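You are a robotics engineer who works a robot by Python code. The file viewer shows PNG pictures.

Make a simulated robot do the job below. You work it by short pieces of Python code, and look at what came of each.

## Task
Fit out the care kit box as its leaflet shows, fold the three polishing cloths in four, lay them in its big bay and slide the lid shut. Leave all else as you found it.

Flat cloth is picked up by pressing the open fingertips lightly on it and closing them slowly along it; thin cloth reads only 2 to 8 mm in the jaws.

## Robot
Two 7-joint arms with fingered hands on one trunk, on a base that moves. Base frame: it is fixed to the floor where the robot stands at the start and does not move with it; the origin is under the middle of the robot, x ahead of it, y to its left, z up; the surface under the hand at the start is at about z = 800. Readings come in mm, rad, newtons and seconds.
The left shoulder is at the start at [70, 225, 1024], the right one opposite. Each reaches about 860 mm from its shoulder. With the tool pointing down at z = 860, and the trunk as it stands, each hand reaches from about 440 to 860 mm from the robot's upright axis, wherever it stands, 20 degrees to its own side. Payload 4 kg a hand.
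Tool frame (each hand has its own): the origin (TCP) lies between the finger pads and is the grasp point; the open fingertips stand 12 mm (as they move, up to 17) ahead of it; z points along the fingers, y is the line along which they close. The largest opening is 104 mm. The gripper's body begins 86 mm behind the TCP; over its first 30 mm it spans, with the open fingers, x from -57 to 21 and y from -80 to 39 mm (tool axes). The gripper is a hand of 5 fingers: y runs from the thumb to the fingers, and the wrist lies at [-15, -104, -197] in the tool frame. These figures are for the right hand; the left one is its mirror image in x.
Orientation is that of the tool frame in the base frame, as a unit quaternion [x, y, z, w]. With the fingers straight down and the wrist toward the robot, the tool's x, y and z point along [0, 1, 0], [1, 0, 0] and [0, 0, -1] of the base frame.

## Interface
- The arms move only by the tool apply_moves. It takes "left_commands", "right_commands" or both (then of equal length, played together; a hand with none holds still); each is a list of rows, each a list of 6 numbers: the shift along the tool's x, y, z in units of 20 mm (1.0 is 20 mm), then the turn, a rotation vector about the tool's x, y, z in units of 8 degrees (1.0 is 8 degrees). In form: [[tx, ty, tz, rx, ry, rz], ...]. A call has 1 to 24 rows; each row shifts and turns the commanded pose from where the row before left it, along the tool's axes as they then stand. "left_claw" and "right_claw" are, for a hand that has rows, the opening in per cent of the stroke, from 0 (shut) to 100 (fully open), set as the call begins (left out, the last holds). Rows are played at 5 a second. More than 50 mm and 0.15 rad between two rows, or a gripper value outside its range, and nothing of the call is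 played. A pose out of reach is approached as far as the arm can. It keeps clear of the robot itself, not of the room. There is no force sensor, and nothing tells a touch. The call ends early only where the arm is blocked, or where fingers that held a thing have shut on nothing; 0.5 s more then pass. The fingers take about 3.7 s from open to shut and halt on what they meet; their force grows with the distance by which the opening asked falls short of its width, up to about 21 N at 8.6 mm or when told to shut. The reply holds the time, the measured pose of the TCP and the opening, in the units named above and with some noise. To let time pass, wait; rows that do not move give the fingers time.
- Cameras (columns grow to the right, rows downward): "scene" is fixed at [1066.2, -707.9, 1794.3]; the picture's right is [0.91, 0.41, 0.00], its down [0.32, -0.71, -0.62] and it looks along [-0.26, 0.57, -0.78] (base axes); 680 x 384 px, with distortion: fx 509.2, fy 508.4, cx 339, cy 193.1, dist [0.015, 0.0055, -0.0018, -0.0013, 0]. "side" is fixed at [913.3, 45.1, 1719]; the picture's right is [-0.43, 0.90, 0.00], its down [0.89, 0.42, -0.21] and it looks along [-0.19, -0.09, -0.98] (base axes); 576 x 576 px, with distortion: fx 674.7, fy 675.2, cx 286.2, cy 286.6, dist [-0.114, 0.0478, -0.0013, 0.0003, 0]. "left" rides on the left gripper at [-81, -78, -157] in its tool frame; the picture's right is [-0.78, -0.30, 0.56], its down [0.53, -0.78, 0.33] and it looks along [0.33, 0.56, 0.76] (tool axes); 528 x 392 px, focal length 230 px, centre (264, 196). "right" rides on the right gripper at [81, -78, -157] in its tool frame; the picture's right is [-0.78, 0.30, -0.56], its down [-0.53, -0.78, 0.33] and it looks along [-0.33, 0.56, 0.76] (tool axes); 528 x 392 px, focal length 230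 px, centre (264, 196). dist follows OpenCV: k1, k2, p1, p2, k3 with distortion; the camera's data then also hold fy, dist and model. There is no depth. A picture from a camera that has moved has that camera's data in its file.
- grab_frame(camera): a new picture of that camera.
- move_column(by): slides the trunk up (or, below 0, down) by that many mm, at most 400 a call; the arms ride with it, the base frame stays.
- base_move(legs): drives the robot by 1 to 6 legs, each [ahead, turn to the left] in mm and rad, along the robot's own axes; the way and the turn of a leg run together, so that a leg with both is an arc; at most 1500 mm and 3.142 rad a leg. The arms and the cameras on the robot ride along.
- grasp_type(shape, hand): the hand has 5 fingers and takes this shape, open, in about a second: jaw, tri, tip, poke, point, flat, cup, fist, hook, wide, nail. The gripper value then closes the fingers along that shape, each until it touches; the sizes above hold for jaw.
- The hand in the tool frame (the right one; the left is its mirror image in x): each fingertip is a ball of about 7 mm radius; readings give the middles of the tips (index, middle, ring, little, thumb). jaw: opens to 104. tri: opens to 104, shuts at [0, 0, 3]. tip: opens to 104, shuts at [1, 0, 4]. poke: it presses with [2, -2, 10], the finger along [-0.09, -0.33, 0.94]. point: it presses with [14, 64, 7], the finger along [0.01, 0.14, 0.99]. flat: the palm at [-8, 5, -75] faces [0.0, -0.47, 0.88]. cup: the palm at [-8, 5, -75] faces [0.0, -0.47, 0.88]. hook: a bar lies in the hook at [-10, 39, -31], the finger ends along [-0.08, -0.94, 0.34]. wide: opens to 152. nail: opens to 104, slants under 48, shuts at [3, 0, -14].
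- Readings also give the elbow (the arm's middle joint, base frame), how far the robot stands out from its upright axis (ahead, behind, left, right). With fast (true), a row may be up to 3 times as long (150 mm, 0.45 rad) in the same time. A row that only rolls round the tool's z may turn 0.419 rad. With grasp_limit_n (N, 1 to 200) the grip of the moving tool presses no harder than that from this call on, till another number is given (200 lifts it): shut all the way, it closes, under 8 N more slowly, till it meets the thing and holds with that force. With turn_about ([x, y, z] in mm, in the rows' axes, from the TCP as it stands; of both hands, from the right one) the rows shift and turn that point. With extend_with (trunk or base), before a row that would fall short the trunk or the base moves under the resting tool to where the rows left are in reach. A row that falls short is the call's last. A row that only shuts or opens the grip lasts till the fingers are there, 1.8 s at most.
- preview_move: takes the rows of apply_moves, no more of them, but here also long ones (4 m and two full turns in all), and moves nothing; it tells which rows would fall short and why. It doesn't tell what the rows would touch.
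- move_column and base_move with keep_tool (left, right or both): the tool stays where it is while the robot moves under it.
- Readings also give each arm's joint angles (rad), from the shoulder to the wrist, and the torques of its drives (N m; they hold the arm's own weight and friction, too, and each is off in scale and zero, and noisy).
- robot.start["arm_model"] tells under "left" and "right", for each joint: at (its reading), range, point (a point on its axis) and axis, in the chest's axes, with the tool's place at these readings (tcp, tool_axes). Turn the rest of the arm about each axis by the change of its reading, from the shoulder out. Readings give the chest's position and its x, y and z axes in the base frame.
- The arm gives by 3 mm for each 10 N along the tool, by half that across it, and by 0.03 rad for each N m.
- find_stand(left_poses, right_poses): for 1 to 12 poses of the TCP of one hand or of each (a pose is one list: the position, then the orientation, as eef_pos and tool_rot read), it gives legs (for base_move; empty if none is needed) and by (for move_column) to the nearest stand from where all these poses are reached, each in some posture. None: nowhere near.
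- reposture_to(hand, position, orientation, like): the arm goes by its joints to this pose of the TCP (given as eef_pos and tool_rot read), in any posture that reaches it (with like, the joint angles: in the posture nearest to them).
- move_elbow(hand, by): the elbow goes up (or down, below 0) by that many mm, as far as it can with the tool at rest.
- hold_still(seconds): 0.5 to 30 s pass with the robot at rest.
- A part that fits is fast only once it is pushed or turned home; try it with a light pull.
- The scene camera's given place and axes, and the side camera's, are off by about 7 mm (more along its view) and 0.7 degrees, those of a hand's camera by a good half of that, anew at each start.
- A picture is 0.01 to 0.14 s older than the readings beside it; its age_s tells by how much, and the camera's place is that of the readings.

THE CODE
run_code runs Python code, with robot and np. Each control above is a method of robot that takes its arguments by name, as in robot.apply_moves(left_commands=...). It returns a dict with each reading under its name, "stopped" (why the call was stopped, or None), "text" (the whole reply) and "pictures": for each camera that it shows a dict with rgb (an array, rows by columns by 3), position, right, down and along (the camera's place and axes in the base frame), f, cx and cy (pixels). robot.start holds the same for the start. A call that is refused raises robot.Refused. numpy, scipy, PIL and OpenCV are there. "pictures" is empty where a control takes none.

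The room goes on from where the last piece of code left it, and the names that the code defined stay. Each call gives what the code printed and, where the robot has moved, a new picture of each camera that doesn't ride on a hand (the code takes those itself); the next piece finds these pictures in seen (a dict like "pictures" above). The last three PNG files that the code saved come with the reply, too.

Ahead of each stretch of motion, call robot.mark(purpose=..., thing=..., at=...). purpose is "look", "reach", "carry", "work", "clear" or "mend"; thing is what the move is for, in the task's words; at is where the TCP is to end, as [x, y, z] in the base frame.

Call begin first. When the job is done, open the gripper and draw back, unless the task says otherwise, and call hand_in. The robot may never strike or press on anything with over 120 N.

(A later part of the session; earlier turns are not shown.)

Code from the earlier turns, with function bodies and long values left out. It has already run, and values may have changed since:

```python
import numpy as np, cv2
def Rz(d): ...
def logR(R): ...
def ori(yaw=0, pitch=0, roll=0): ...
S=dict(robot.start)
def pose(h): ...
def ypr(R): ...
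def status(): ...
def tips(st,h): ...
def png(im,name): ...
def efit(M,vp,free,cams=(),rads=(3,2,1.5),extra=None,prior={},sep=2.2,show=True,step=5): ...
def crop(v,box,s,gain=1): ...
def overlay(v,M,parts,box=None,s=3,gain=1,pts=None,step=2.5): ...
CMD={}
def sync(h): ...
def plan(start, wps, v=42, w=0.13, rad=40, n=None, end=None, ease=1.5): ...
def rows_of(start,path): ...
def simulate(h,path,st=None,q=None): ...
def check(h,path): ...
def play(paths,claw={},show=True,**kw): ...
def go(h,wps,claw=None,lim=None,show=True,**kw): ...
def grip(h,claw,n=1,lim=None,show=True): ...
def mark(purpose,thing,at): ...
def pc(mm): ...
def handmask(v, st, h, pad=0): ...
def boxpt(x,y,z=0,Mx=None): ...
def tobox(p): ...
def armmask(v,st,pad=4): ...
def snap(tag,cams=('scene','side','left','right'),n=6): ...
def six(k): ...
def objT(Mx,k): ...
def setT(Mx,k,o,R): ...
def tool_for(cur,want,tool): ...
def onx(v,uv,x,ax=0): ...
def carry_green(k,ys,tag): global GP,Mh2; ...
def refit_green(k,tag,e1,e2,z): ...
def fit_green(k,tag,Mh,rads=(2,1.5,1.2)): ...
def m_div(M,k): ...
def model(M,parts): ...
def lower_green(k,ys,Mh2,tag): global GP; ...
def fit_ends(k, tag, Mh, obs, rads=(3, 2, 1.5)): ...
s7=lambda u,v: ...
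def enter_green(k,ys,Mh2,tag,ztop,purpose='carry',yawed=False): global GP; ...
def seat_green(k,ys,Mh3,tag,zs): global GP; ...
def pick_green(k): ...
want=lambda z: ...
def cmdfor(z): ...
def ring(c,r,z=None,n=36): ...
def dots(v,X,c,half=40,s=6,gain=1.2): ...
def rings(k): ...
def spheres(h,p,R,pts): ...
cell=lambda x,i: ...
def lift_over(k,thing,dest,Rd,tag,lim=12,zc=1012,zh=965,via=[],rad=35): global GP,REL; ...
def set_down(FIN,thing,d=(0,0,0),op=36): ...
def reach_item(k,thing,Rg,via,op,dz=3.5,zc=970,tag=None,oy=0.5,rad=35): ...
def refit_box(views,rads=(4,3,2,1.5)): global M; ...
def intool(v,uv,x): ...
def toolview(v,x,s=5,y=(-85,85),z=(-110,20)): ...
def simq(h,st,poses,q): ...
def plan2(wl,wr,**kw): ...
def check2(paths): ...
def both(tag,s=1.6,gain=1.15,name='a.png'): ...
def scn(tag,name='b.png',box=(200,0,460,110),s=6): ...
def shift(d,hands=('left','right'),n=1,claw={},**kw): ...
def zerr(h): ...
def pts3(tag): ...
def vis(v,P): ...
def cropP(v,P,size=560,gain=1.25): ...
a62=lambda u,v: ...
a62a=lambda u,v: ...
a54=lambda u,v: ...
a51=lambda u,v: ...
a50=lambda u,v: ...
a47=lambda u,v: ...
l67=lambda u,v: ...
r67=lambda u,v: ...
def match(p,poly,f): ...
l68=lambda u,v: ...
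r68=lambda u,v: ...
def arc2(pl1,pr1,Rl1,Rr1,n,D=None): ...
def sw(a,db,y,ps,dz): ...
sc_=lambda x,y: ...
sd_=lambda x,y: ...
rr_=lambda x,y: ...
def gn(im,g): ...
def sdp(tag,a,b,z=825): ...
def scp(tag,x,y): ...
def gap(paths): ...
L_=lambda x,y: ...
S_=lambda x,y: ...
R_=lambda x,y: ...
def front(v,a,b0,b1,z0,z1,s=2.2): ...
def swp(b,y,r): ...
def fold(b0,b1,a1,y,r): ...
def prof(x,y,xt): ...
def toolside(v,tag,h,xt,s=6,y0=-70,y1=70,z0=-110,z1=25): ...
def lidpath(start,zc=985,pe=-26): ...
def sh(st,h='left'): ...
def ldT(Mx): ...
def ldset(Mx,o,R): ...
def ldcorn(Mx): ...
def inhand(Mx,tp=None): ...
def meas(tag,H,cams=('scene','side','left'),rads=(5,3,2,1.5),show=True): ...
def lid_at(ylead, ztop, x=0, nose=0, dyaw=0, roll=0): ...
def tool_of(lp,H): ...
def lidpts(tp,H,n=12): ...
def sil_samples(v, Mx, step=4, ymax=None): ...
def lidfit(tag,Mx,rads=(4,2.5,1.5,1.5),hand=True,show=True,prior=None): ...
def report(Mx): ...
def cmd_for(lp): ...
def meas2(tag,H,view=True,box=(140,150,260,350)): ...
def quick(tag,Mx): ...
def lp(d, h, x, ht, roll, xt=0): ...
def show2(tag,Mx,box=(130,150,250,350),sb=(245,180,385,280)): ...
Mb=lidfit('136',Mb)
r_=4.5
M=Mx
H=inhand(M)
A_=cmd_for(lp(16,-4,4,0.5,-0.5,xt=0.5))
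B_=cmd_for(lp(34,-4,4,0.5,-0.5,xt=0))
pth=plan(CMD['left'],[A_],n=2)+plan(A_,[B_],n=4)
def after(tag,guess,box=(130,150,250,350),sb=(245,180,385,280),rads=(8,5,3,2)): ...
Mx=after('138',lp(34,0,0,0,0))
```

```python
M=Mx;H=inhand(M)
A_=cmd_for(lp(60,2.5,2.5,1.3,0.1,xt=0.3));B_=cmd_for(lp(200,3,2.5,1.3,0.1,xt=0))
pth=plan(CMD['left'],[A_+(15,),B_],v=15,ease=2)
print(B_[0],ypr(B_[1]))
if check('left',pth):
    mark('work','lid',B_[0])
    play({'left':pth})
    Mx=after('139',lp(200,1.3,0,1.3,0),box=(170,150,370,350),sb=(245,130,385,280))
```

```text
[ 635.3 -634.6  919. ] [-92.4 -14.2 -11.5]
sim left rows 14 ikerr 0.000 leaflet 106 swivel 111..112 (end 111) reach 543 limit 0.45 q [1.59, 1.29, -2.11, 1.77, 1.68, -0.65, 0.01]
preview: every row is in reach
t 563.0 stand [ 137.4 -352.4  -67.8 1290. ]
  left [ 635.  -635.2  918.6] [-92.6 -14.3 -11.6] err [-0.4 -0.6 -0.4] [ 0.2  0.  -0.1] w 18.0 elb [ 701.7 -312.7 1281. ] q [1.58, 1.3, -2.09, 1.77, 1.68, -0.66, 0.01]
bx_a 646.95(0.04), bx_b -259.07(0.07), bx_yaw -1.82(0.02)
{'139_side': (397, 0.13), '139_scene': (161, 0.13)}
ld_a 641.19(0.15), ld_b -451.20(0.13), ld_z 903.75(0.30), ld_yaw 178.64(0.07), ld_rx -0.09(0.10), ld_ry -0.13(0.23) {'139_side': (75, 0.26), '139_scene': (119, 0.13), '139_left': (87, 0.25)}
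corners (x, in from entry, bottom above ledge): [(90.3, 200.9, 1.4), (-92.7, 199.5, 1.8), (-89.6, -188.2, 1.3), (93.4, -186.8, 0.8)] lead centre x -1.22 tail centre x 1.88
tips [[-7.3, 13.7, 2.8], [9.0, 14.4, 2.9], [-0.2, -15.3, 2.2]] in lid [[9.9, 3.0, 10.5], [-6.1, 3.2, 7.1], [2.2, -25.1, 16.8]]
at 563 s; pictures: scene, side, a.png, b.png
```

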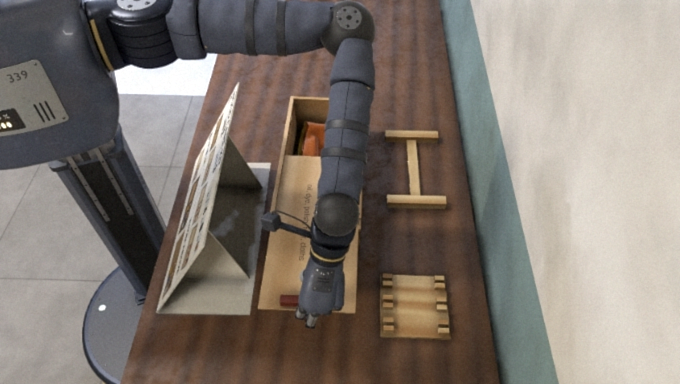

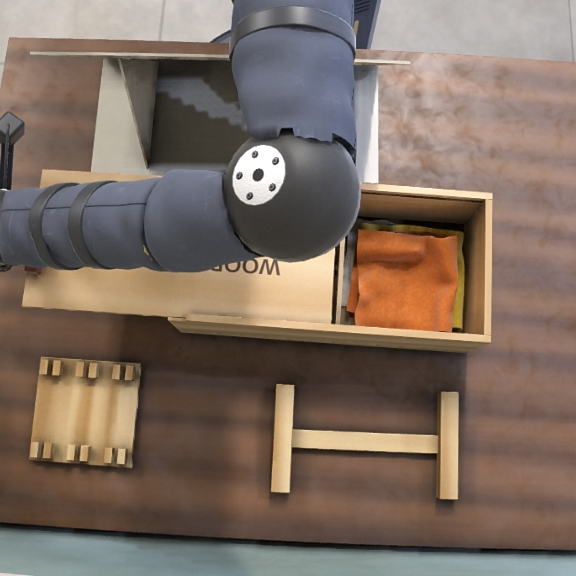

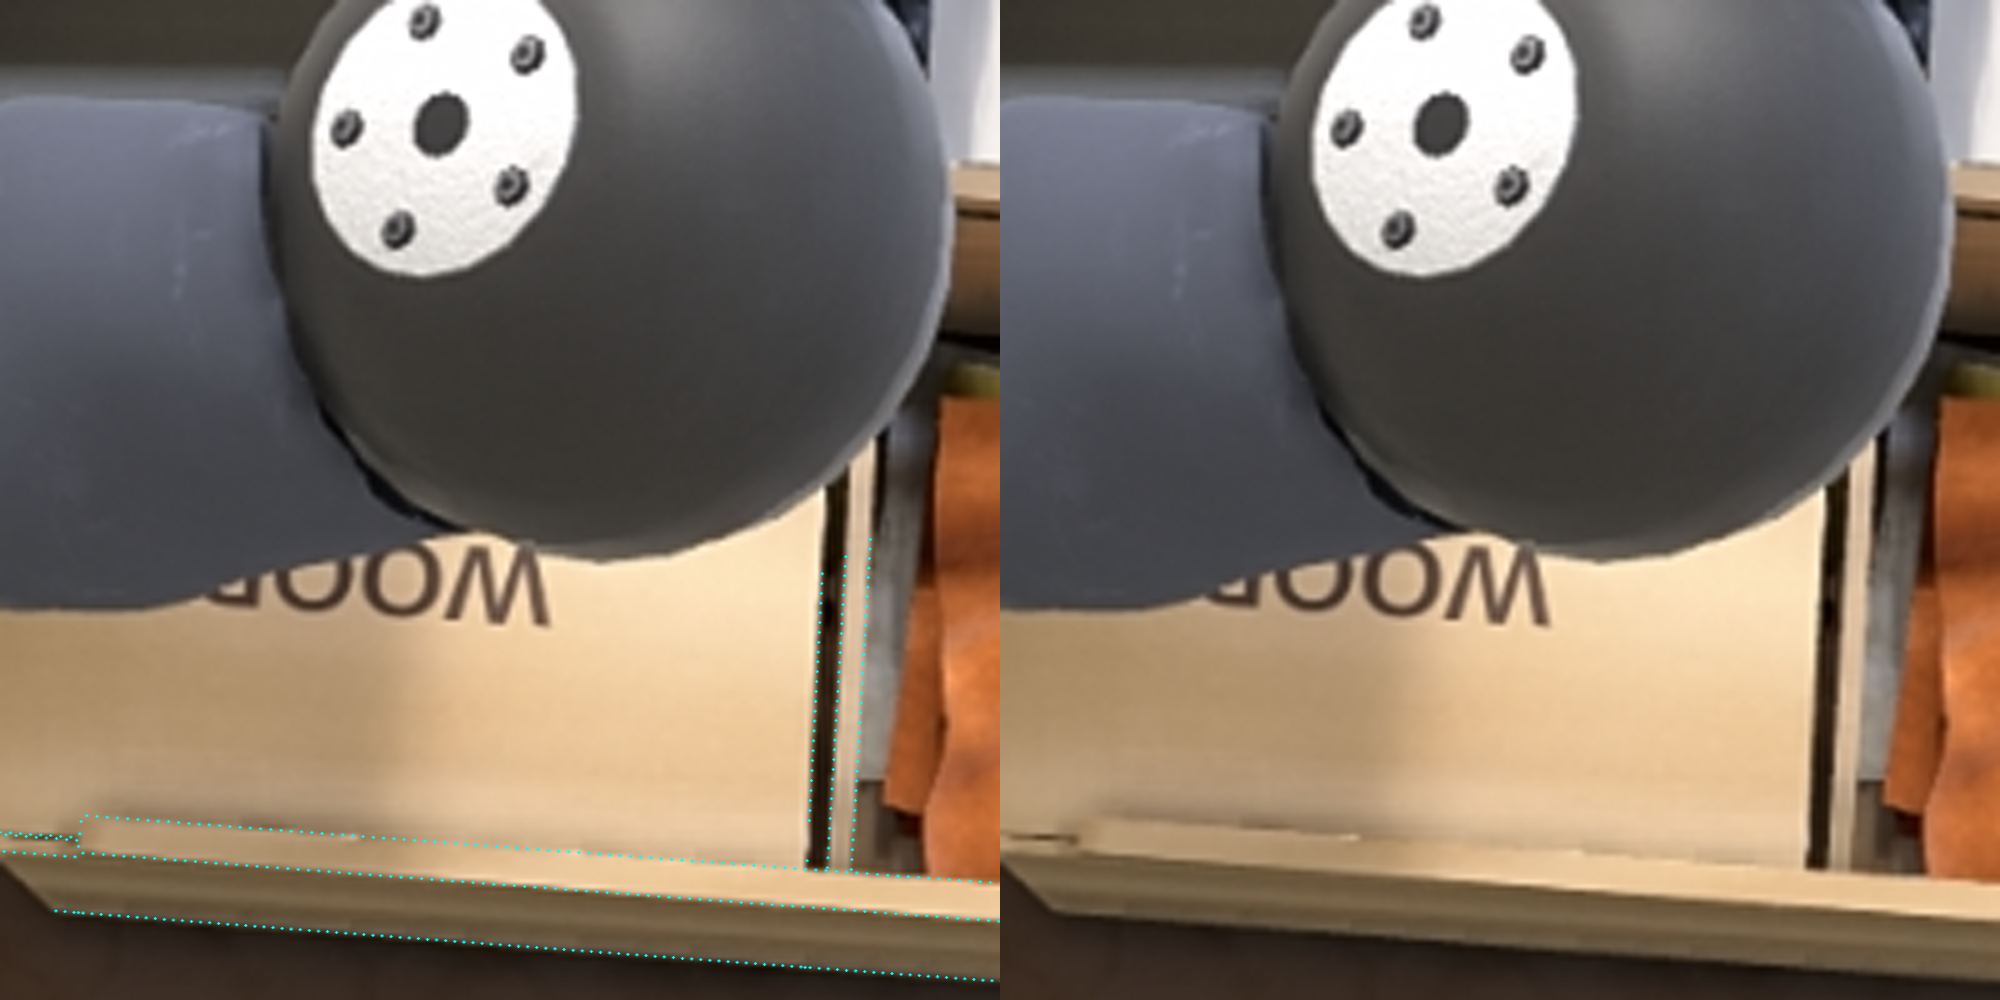

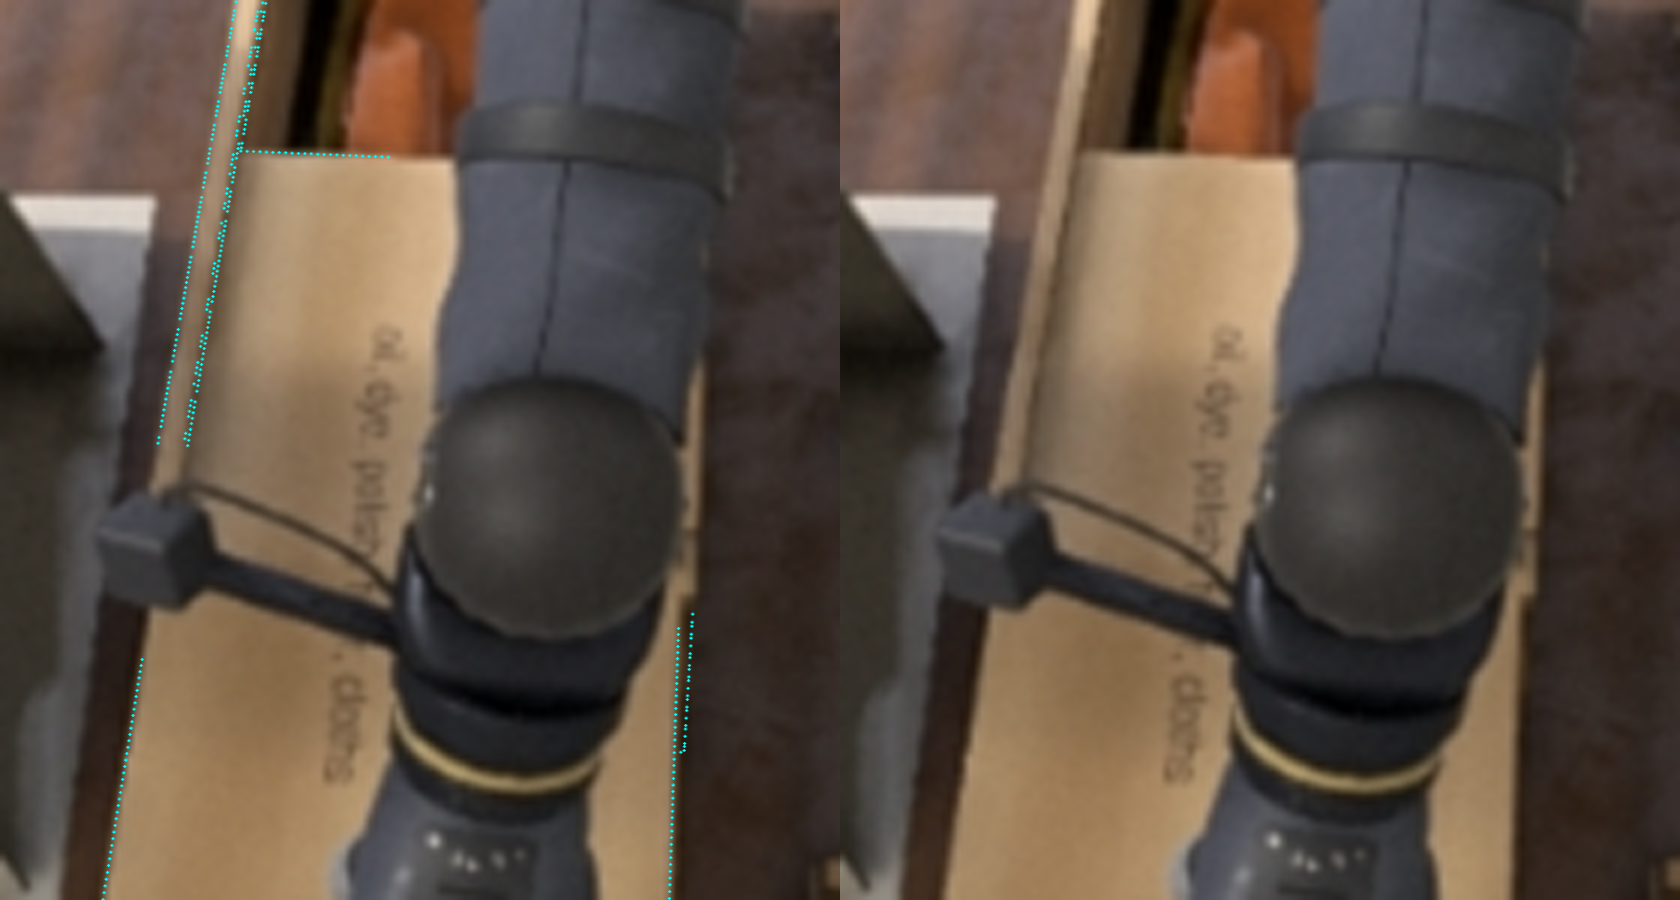

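```python
M=Mx;H=inhand(M)
A_=cmd_for(lp(230,1.5,0.5,1.3,0,xt=0.6));B_=cmd_for(lp(376,1.5,0.5,1.3,0,xt=0))
pth=plan(CMD['left'],[A_+(15,),B_],v=20,ease=2,end=(15,8))
print(B_[0],ypr(B_[1]))
if check('left',pth):
    mark('work','lid',B_[0])
    play({'left':pth})
    Mx=after('140',lp(376,1.3,0,1.3,0),box=(400,170,520,370),sb=(260,85,385,270))
    png(overlay('140_left',Mx,['lid','box'],s=2.5,gain=1.1),'c.png')
```

```text
[ 639.1 -458.8  919.2] [-92.9 -14.1 -11.4]
sim left rows 13 ikerr 0.000 leaflet 106 swivel 109..111 (end 109) reach 434 limit 0.44 q [1.57, 1.85, -2.12, 2.04, 1.64, -0.73, -0.31]
preview: every row is in reach
t 565.9 stand [ 137.4 -352.2  -67.8 1290.9]
  left [ 638.1 -459.8  919.7] [-93.1 -14.  -11.6] err [-1.  -1.   0.5] [-0.1  0.2 -0.2] w 17.2 elb [ 641.9 -141.5 1280. ] q [1.58, 1.85, -2.13, 2.04, 1.64, -0.74, -0.31]
bx_a 646.96(0.04), bx_b -259.13(0.08), bx_yaw -1.78(0.02)
{'140_side': (335, 0.13), '140_scene': (329, 0.12)}
ld_a 646.02(0.49), ld_b -276.00(0.15), ld_z 904.36(0.35), ld_yaw 178.44(0.10), ld_rx 0.68(0.13), ld_ry -0.07(0.33) {'140_side': (53, 0.01), '140_scene': (46, 0.37), '140_left': (26, 0.26)}
corners (x, in from entry, bottom above ledge): [(90.3, 375.9, -0.5), (-92.6, 375.2, -0.3), (-91.2, -12.5, 4.3), (91.8, -11.8, 4.1)] lead centre x -1.16 tail centre x 0.32
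tips [[-7.3, 13.7, 2.8], [9.0, 14.4, 2.9], [0.3, -15.6, 3.3]] in lid [[11.0, 3.0, 8.4], [-4.9, 3.3, 5.0], [2.9, -25.6, 13.9]]
at 566 s; pictures: scene, side, a.png, b.png, c.png
```

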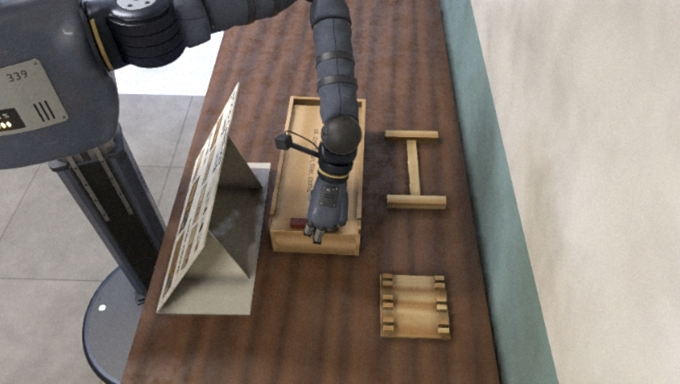

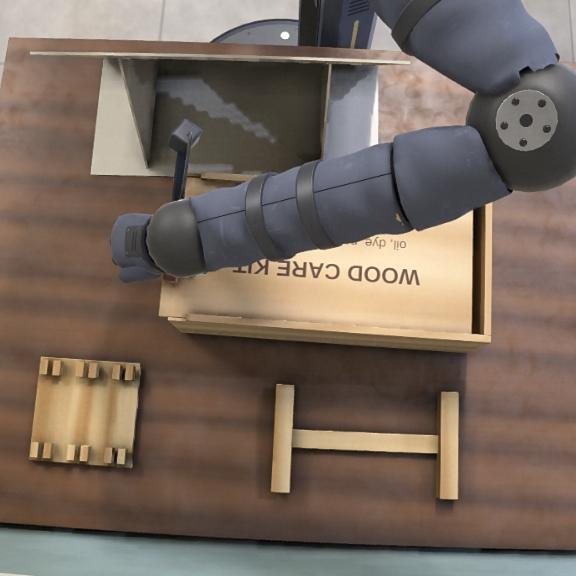

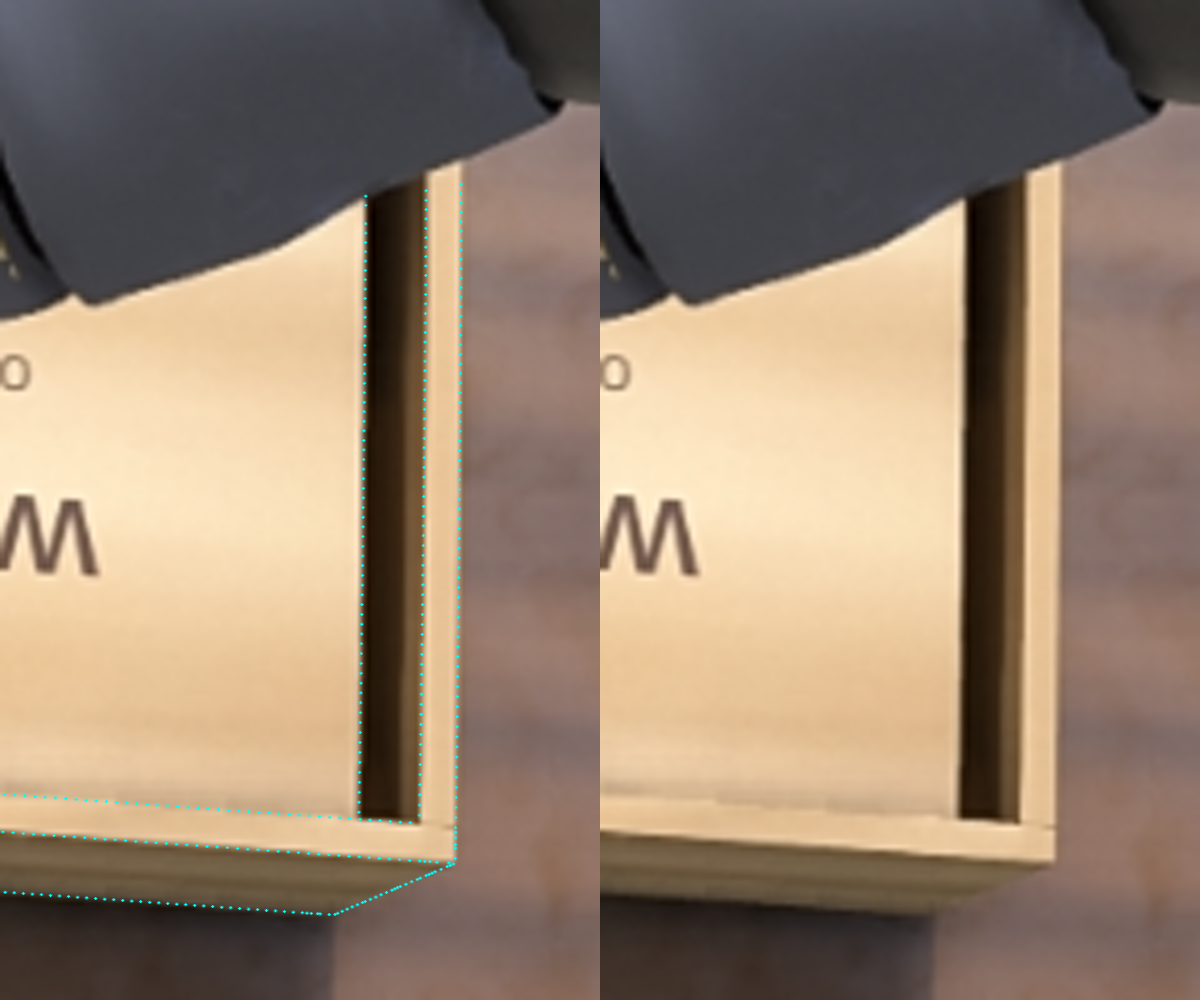

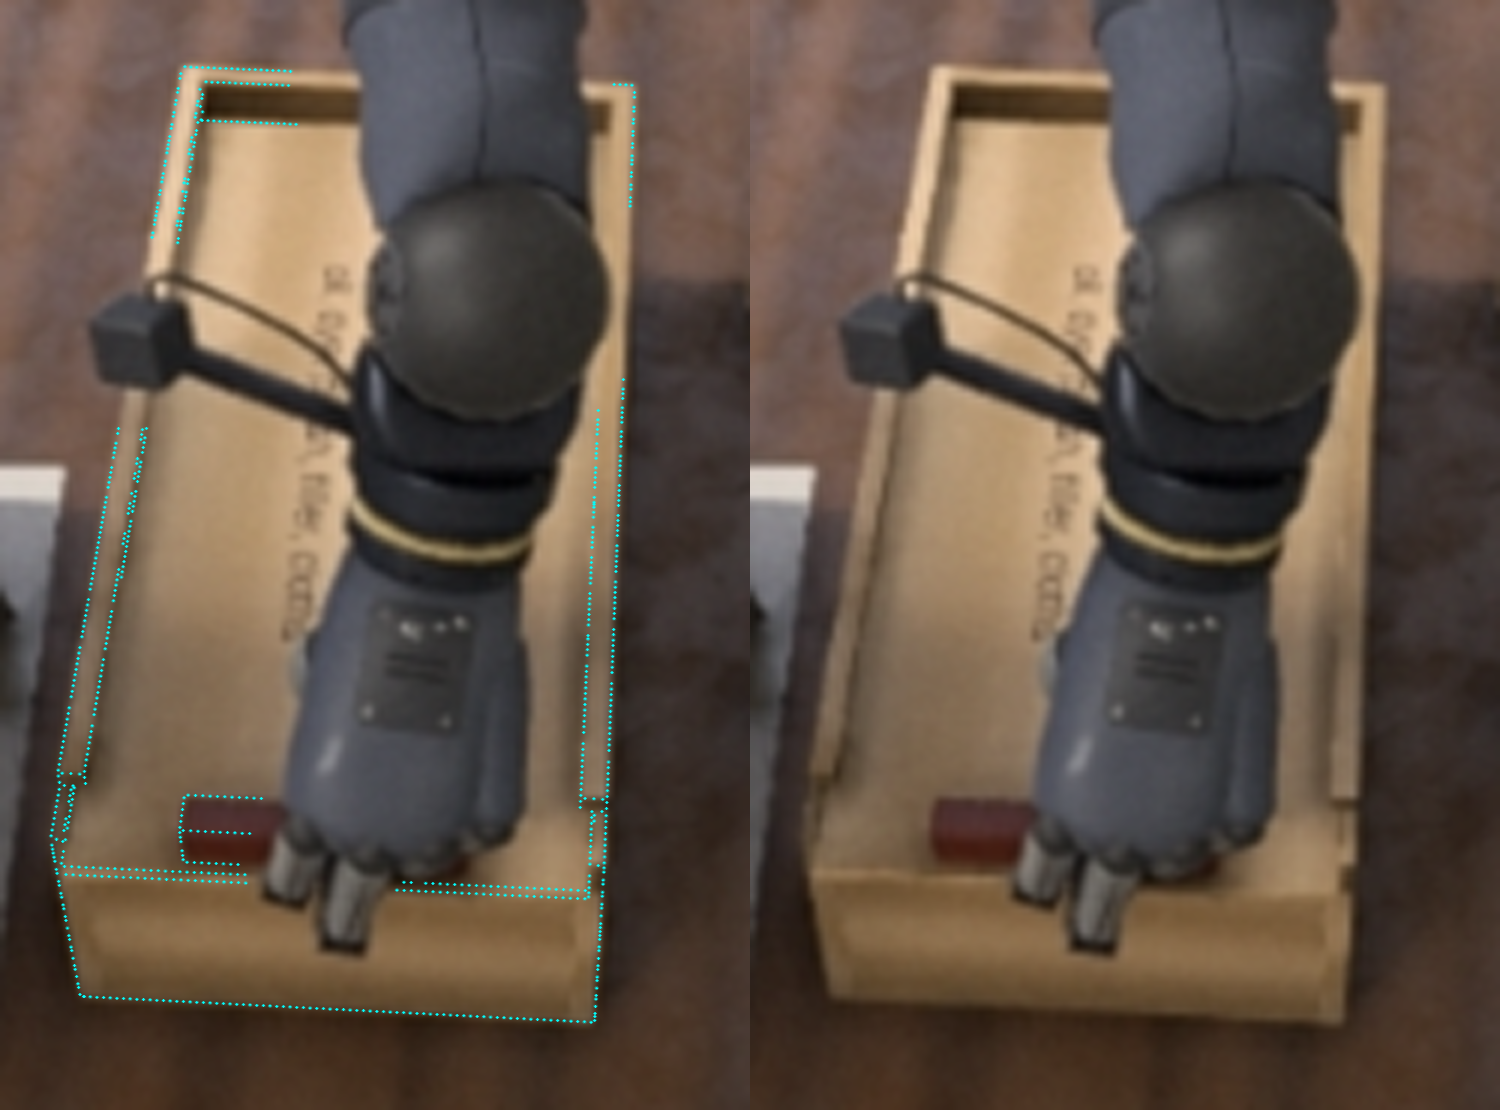

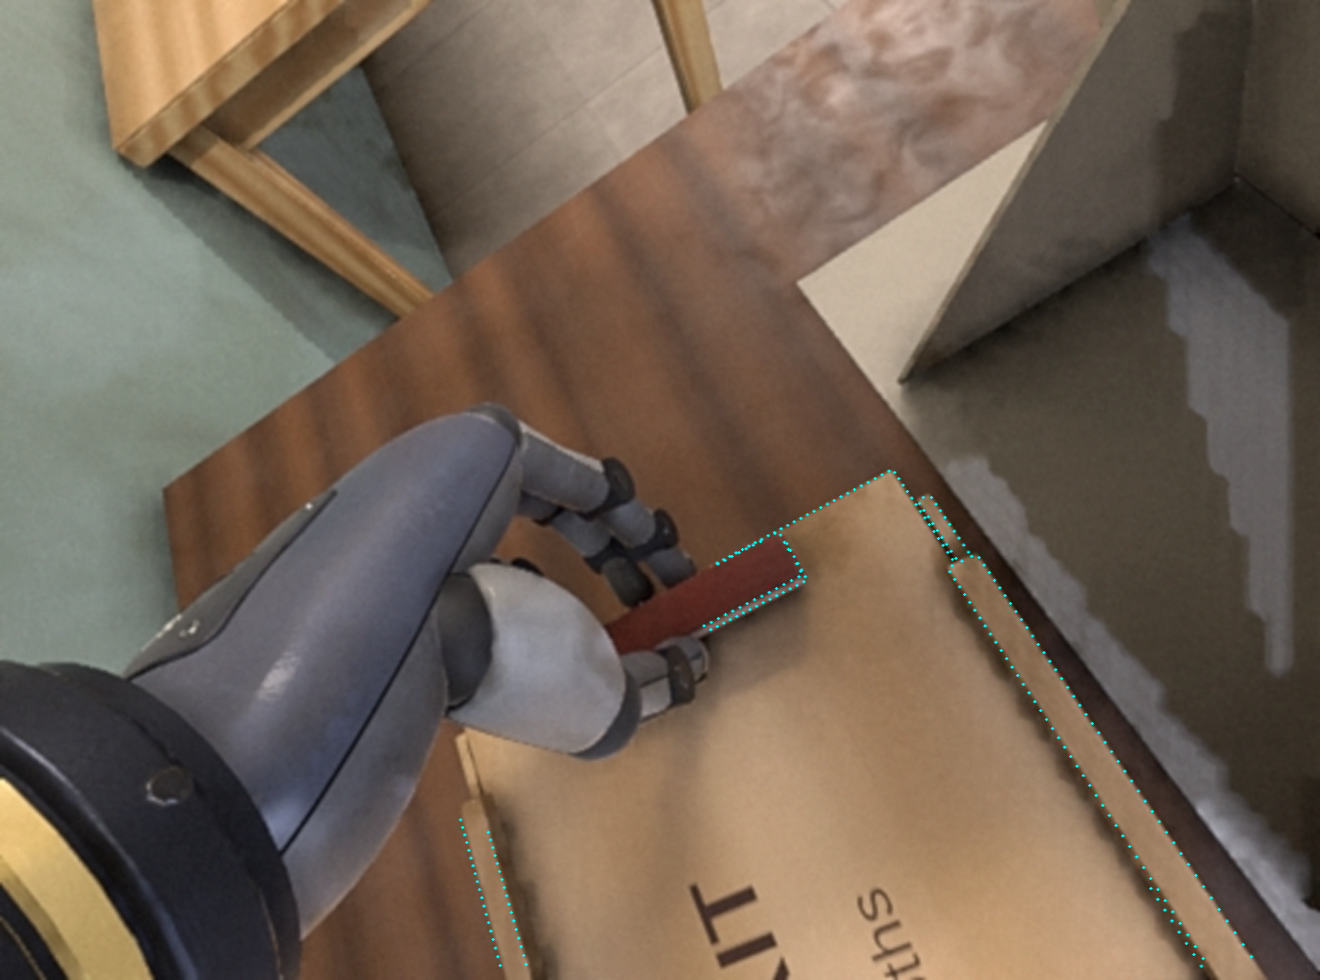

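```python
M=Mx;p,R=CMD['left'];u=Rz(M['bx_yaw'])@np.array([0,1.,0])
E=(p+u*15.5+[0,0,-0.5],R)
mark('work','lid',E[0])
go('left',[E],v=4)
Mx=after('141',lp(388,1.3,0,1.3,0),box=(400,170,520,370),sb=(260,85,385,270),rads=(3,2))
png(np.hstack([crop('140_left',(200,150,420,320),4,1.1),crop('141_left',(200,150,420,320),4,1.1)]),'c.png')
```

```text
t 567.6 stand [ 137.2 -352.6  -67.8 1290.9]
  left [ 638.6 -445.9  919.7] [-93.2 -13.9 -11.5] err [-1.  -2.6  1. ] [-0.2  0.1 -0.3] w 18.4 elb [ 633.  -129.2 1281. ] q [1.56, 1.9, -2.12, 2.05, 1.66, -0.74, -0.36]
bx_a 646.96(0.04), bx_b -259.18(0.08), bx_yaw -1.78(0.02)
{'141_side': (345, 0.13), '141_scene': (349, 0.13)}
ld_a 646.83(5.00), ld_b -263.55(5.00), ld_z 903.72(5.00), ld_yaw 178.22(2.00), ld_rx 0.00(2.00), ld_ry 0.00(3.00) {}
corners (x, in from entry, bottom above ledge): [(91.5, 388.1, 1.3), (-91.5, 388.0, 1.3), (-91.5, 0.3, 1.3), (91.5, 0.4, 1.3)] lead centre x -0.01 tail centre x 0.01
tips [[-7.3, 13.7, 2.8], [9.2, 17.3, 4.1], [-0.5, -16.2, 2.3]] in lid [[10.6, 1.5, 11.4], [-5.2, 4.3, 6.1], [3.1, -27.6, 17.8]]
at 568 s; pictures: scene, side, a.png, b.png, c.png
```

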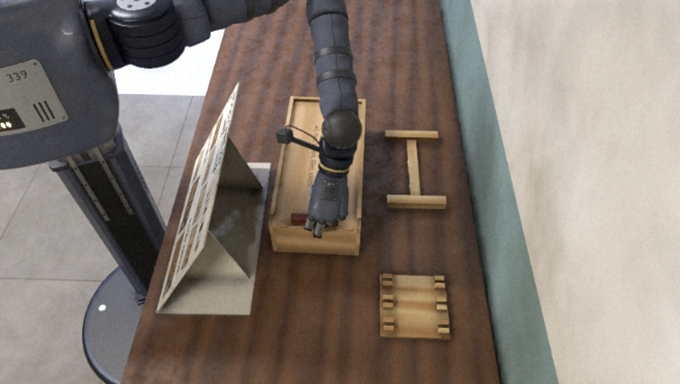

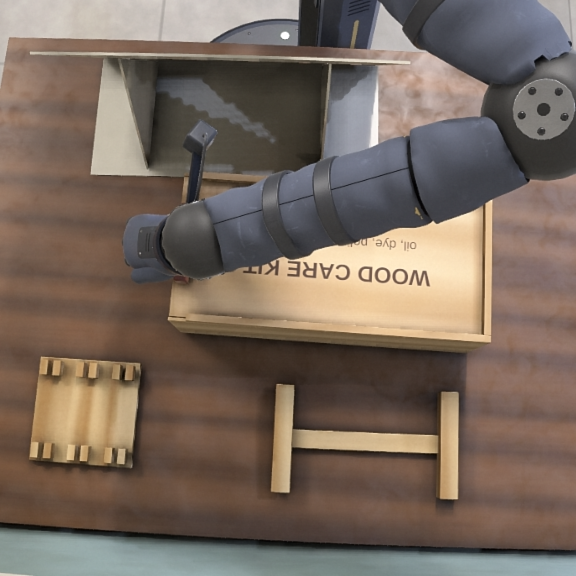

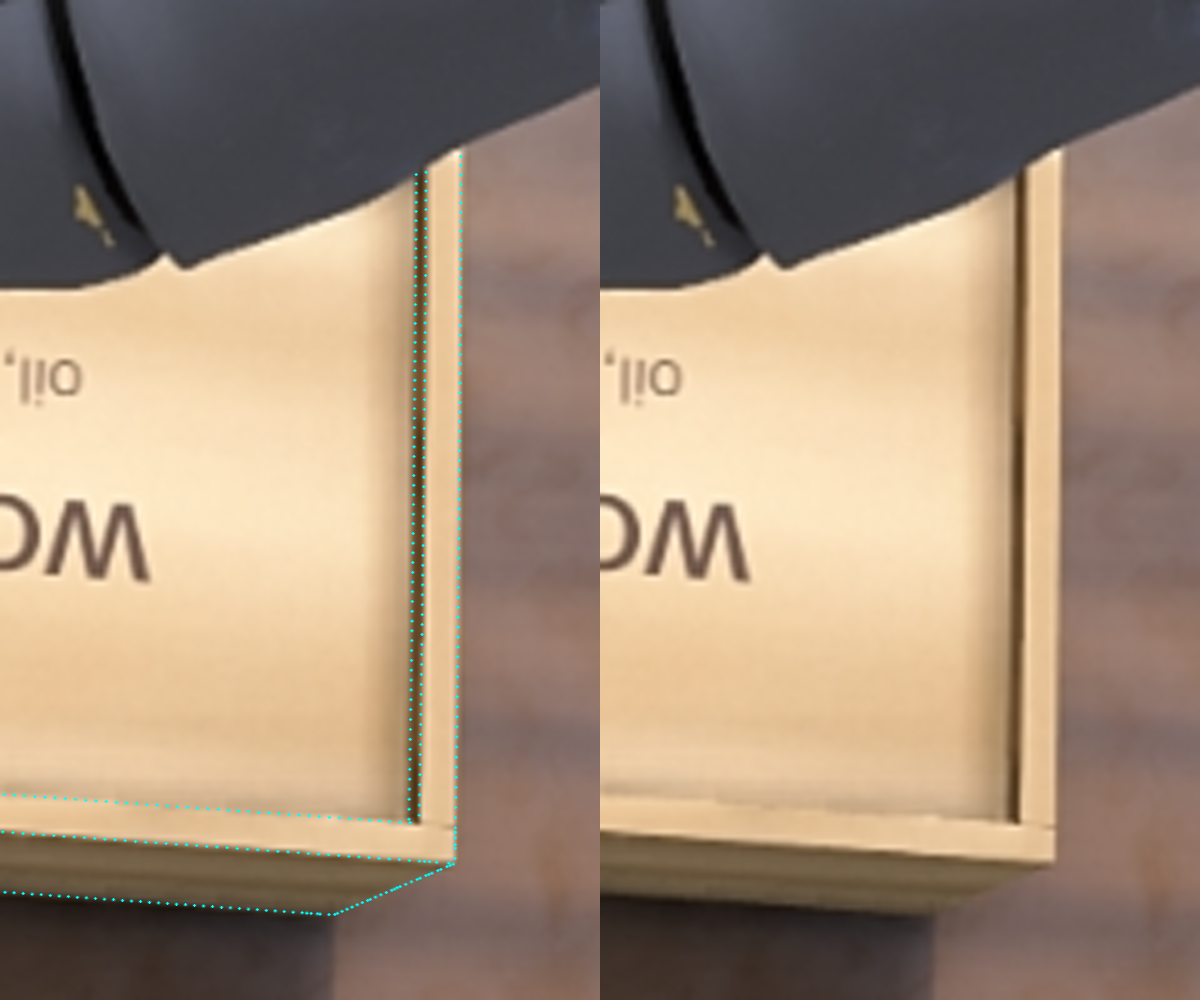

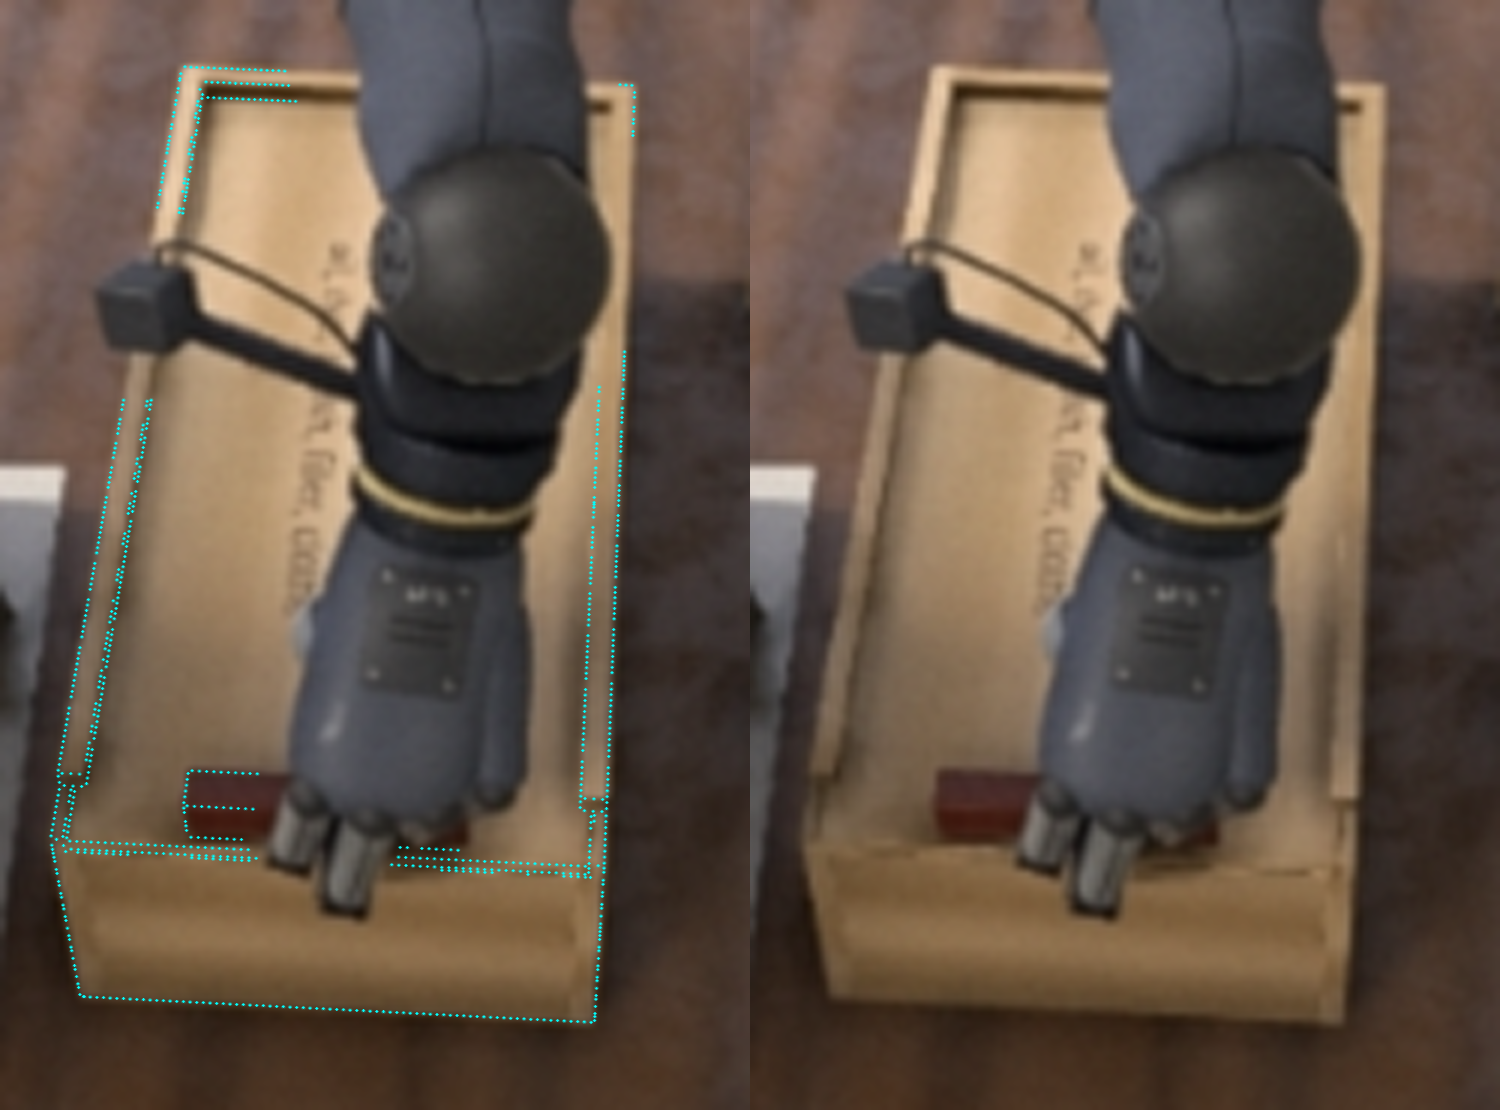

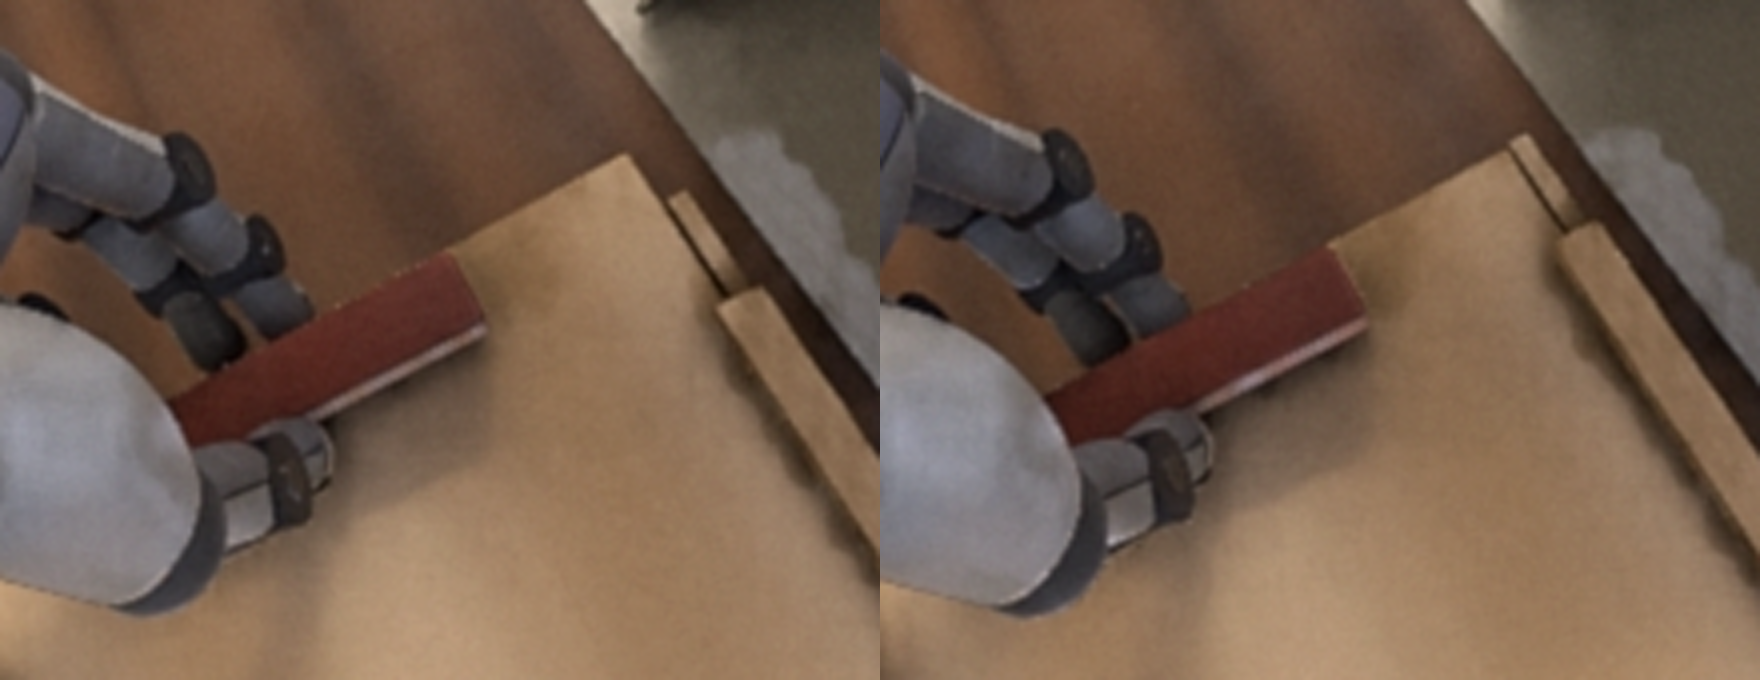

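```python
p,R=CMD['left']
s0=[(p+np.array([0,-0.4*min(i+1,3),z]),R) for i,z in enumerate((1,2.5,5,10,18))]
E=(np.array([660,-520,1070.]),ori(-85,-12,-4))
pth=s0+plan(s0[-1],[(p+[0,-2,70],R,25),E],v=28,ease=1.5)
if check('left',pth):
    mark('clear','lid',E[0])
    play({'left':pth},{'left':100})
    snap('142',n=8)
    Mx=efit(Mx,{'142_side':['box','lid'],'142_scene':['box','lid']},['bx_a','bx_b','bx_yaw','ld_b','ld_a'],rads=(3,2,1.5));report(Mx)
    png(crop('142_side',(140,150,520,370),4),'a.png');png(crop('142_scene',(240,80,400,270),5),'b.png');png(overlay('142_left',Mx,[],s=2.5,gain=1.1),'c.png')
    status()
```

```text
sim left rows 13 ikerr 0.000 leaflet 111 swivel 89..109 (end 89) reach 367 limit 0.34 q [1.67, 1.84, -1.68, 2.17, 1.59, -1.14, 0.05]
preview: every row is in reach
t 570.7 stand [ 137.2 -352.1  -67.8 1290.2]
  left [ 659.2 -520.8 1070.5] [-85.1 -12.   -4.1] err [-0.8 -0.8  0.5] [-0.   0.1 -0.1] w 98.3 elb [ 646.8 -147.9 1284. ] q [1.64, 1.83, -1.65, 2.17, 1.6, -1.13, 0.05]
bx_a 646.96(0.04), bx_b -259.29(0.10), bx_yaw -1.78(0.02), ld_b -262.69(0.13), ld_a 646.58(0.33)
{'142_side': (330, 0.13), '142_scene': (349, 0.13)}
corners (x, in from entry, bottom above ledge): [(91.2, 389.0, 1.3), (-91.8, 389.0, 1.3), (-91.8, 1.3, 1.3), (91.2, 1.3, 1.3)] lead centre x -0.29 tail centre x -0.26
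t 570.7 stand [ 137.2 -352.1  -67.8 1290.2]
  left [ 659.2 -520.8 1070.5] [-85.1 -12.   -4.1] w 98.3 tri elb [ 646.8 -147.9 1284. ] q [1.64, 1.83, -1.65, 2.17, 1.6, -1.13, 0.05]
  right [  33.2 -841.4 1016.6] [-24.8  14.9   0.2] w 37.1 tri elb [-350.5 -628.6 1292. ] q [1.03, 1.63, -1.45, 2.23, 1.58, -0.33, -0.3]
at 571 s; pictures: scene, side, a.png, b.png, c.png
```

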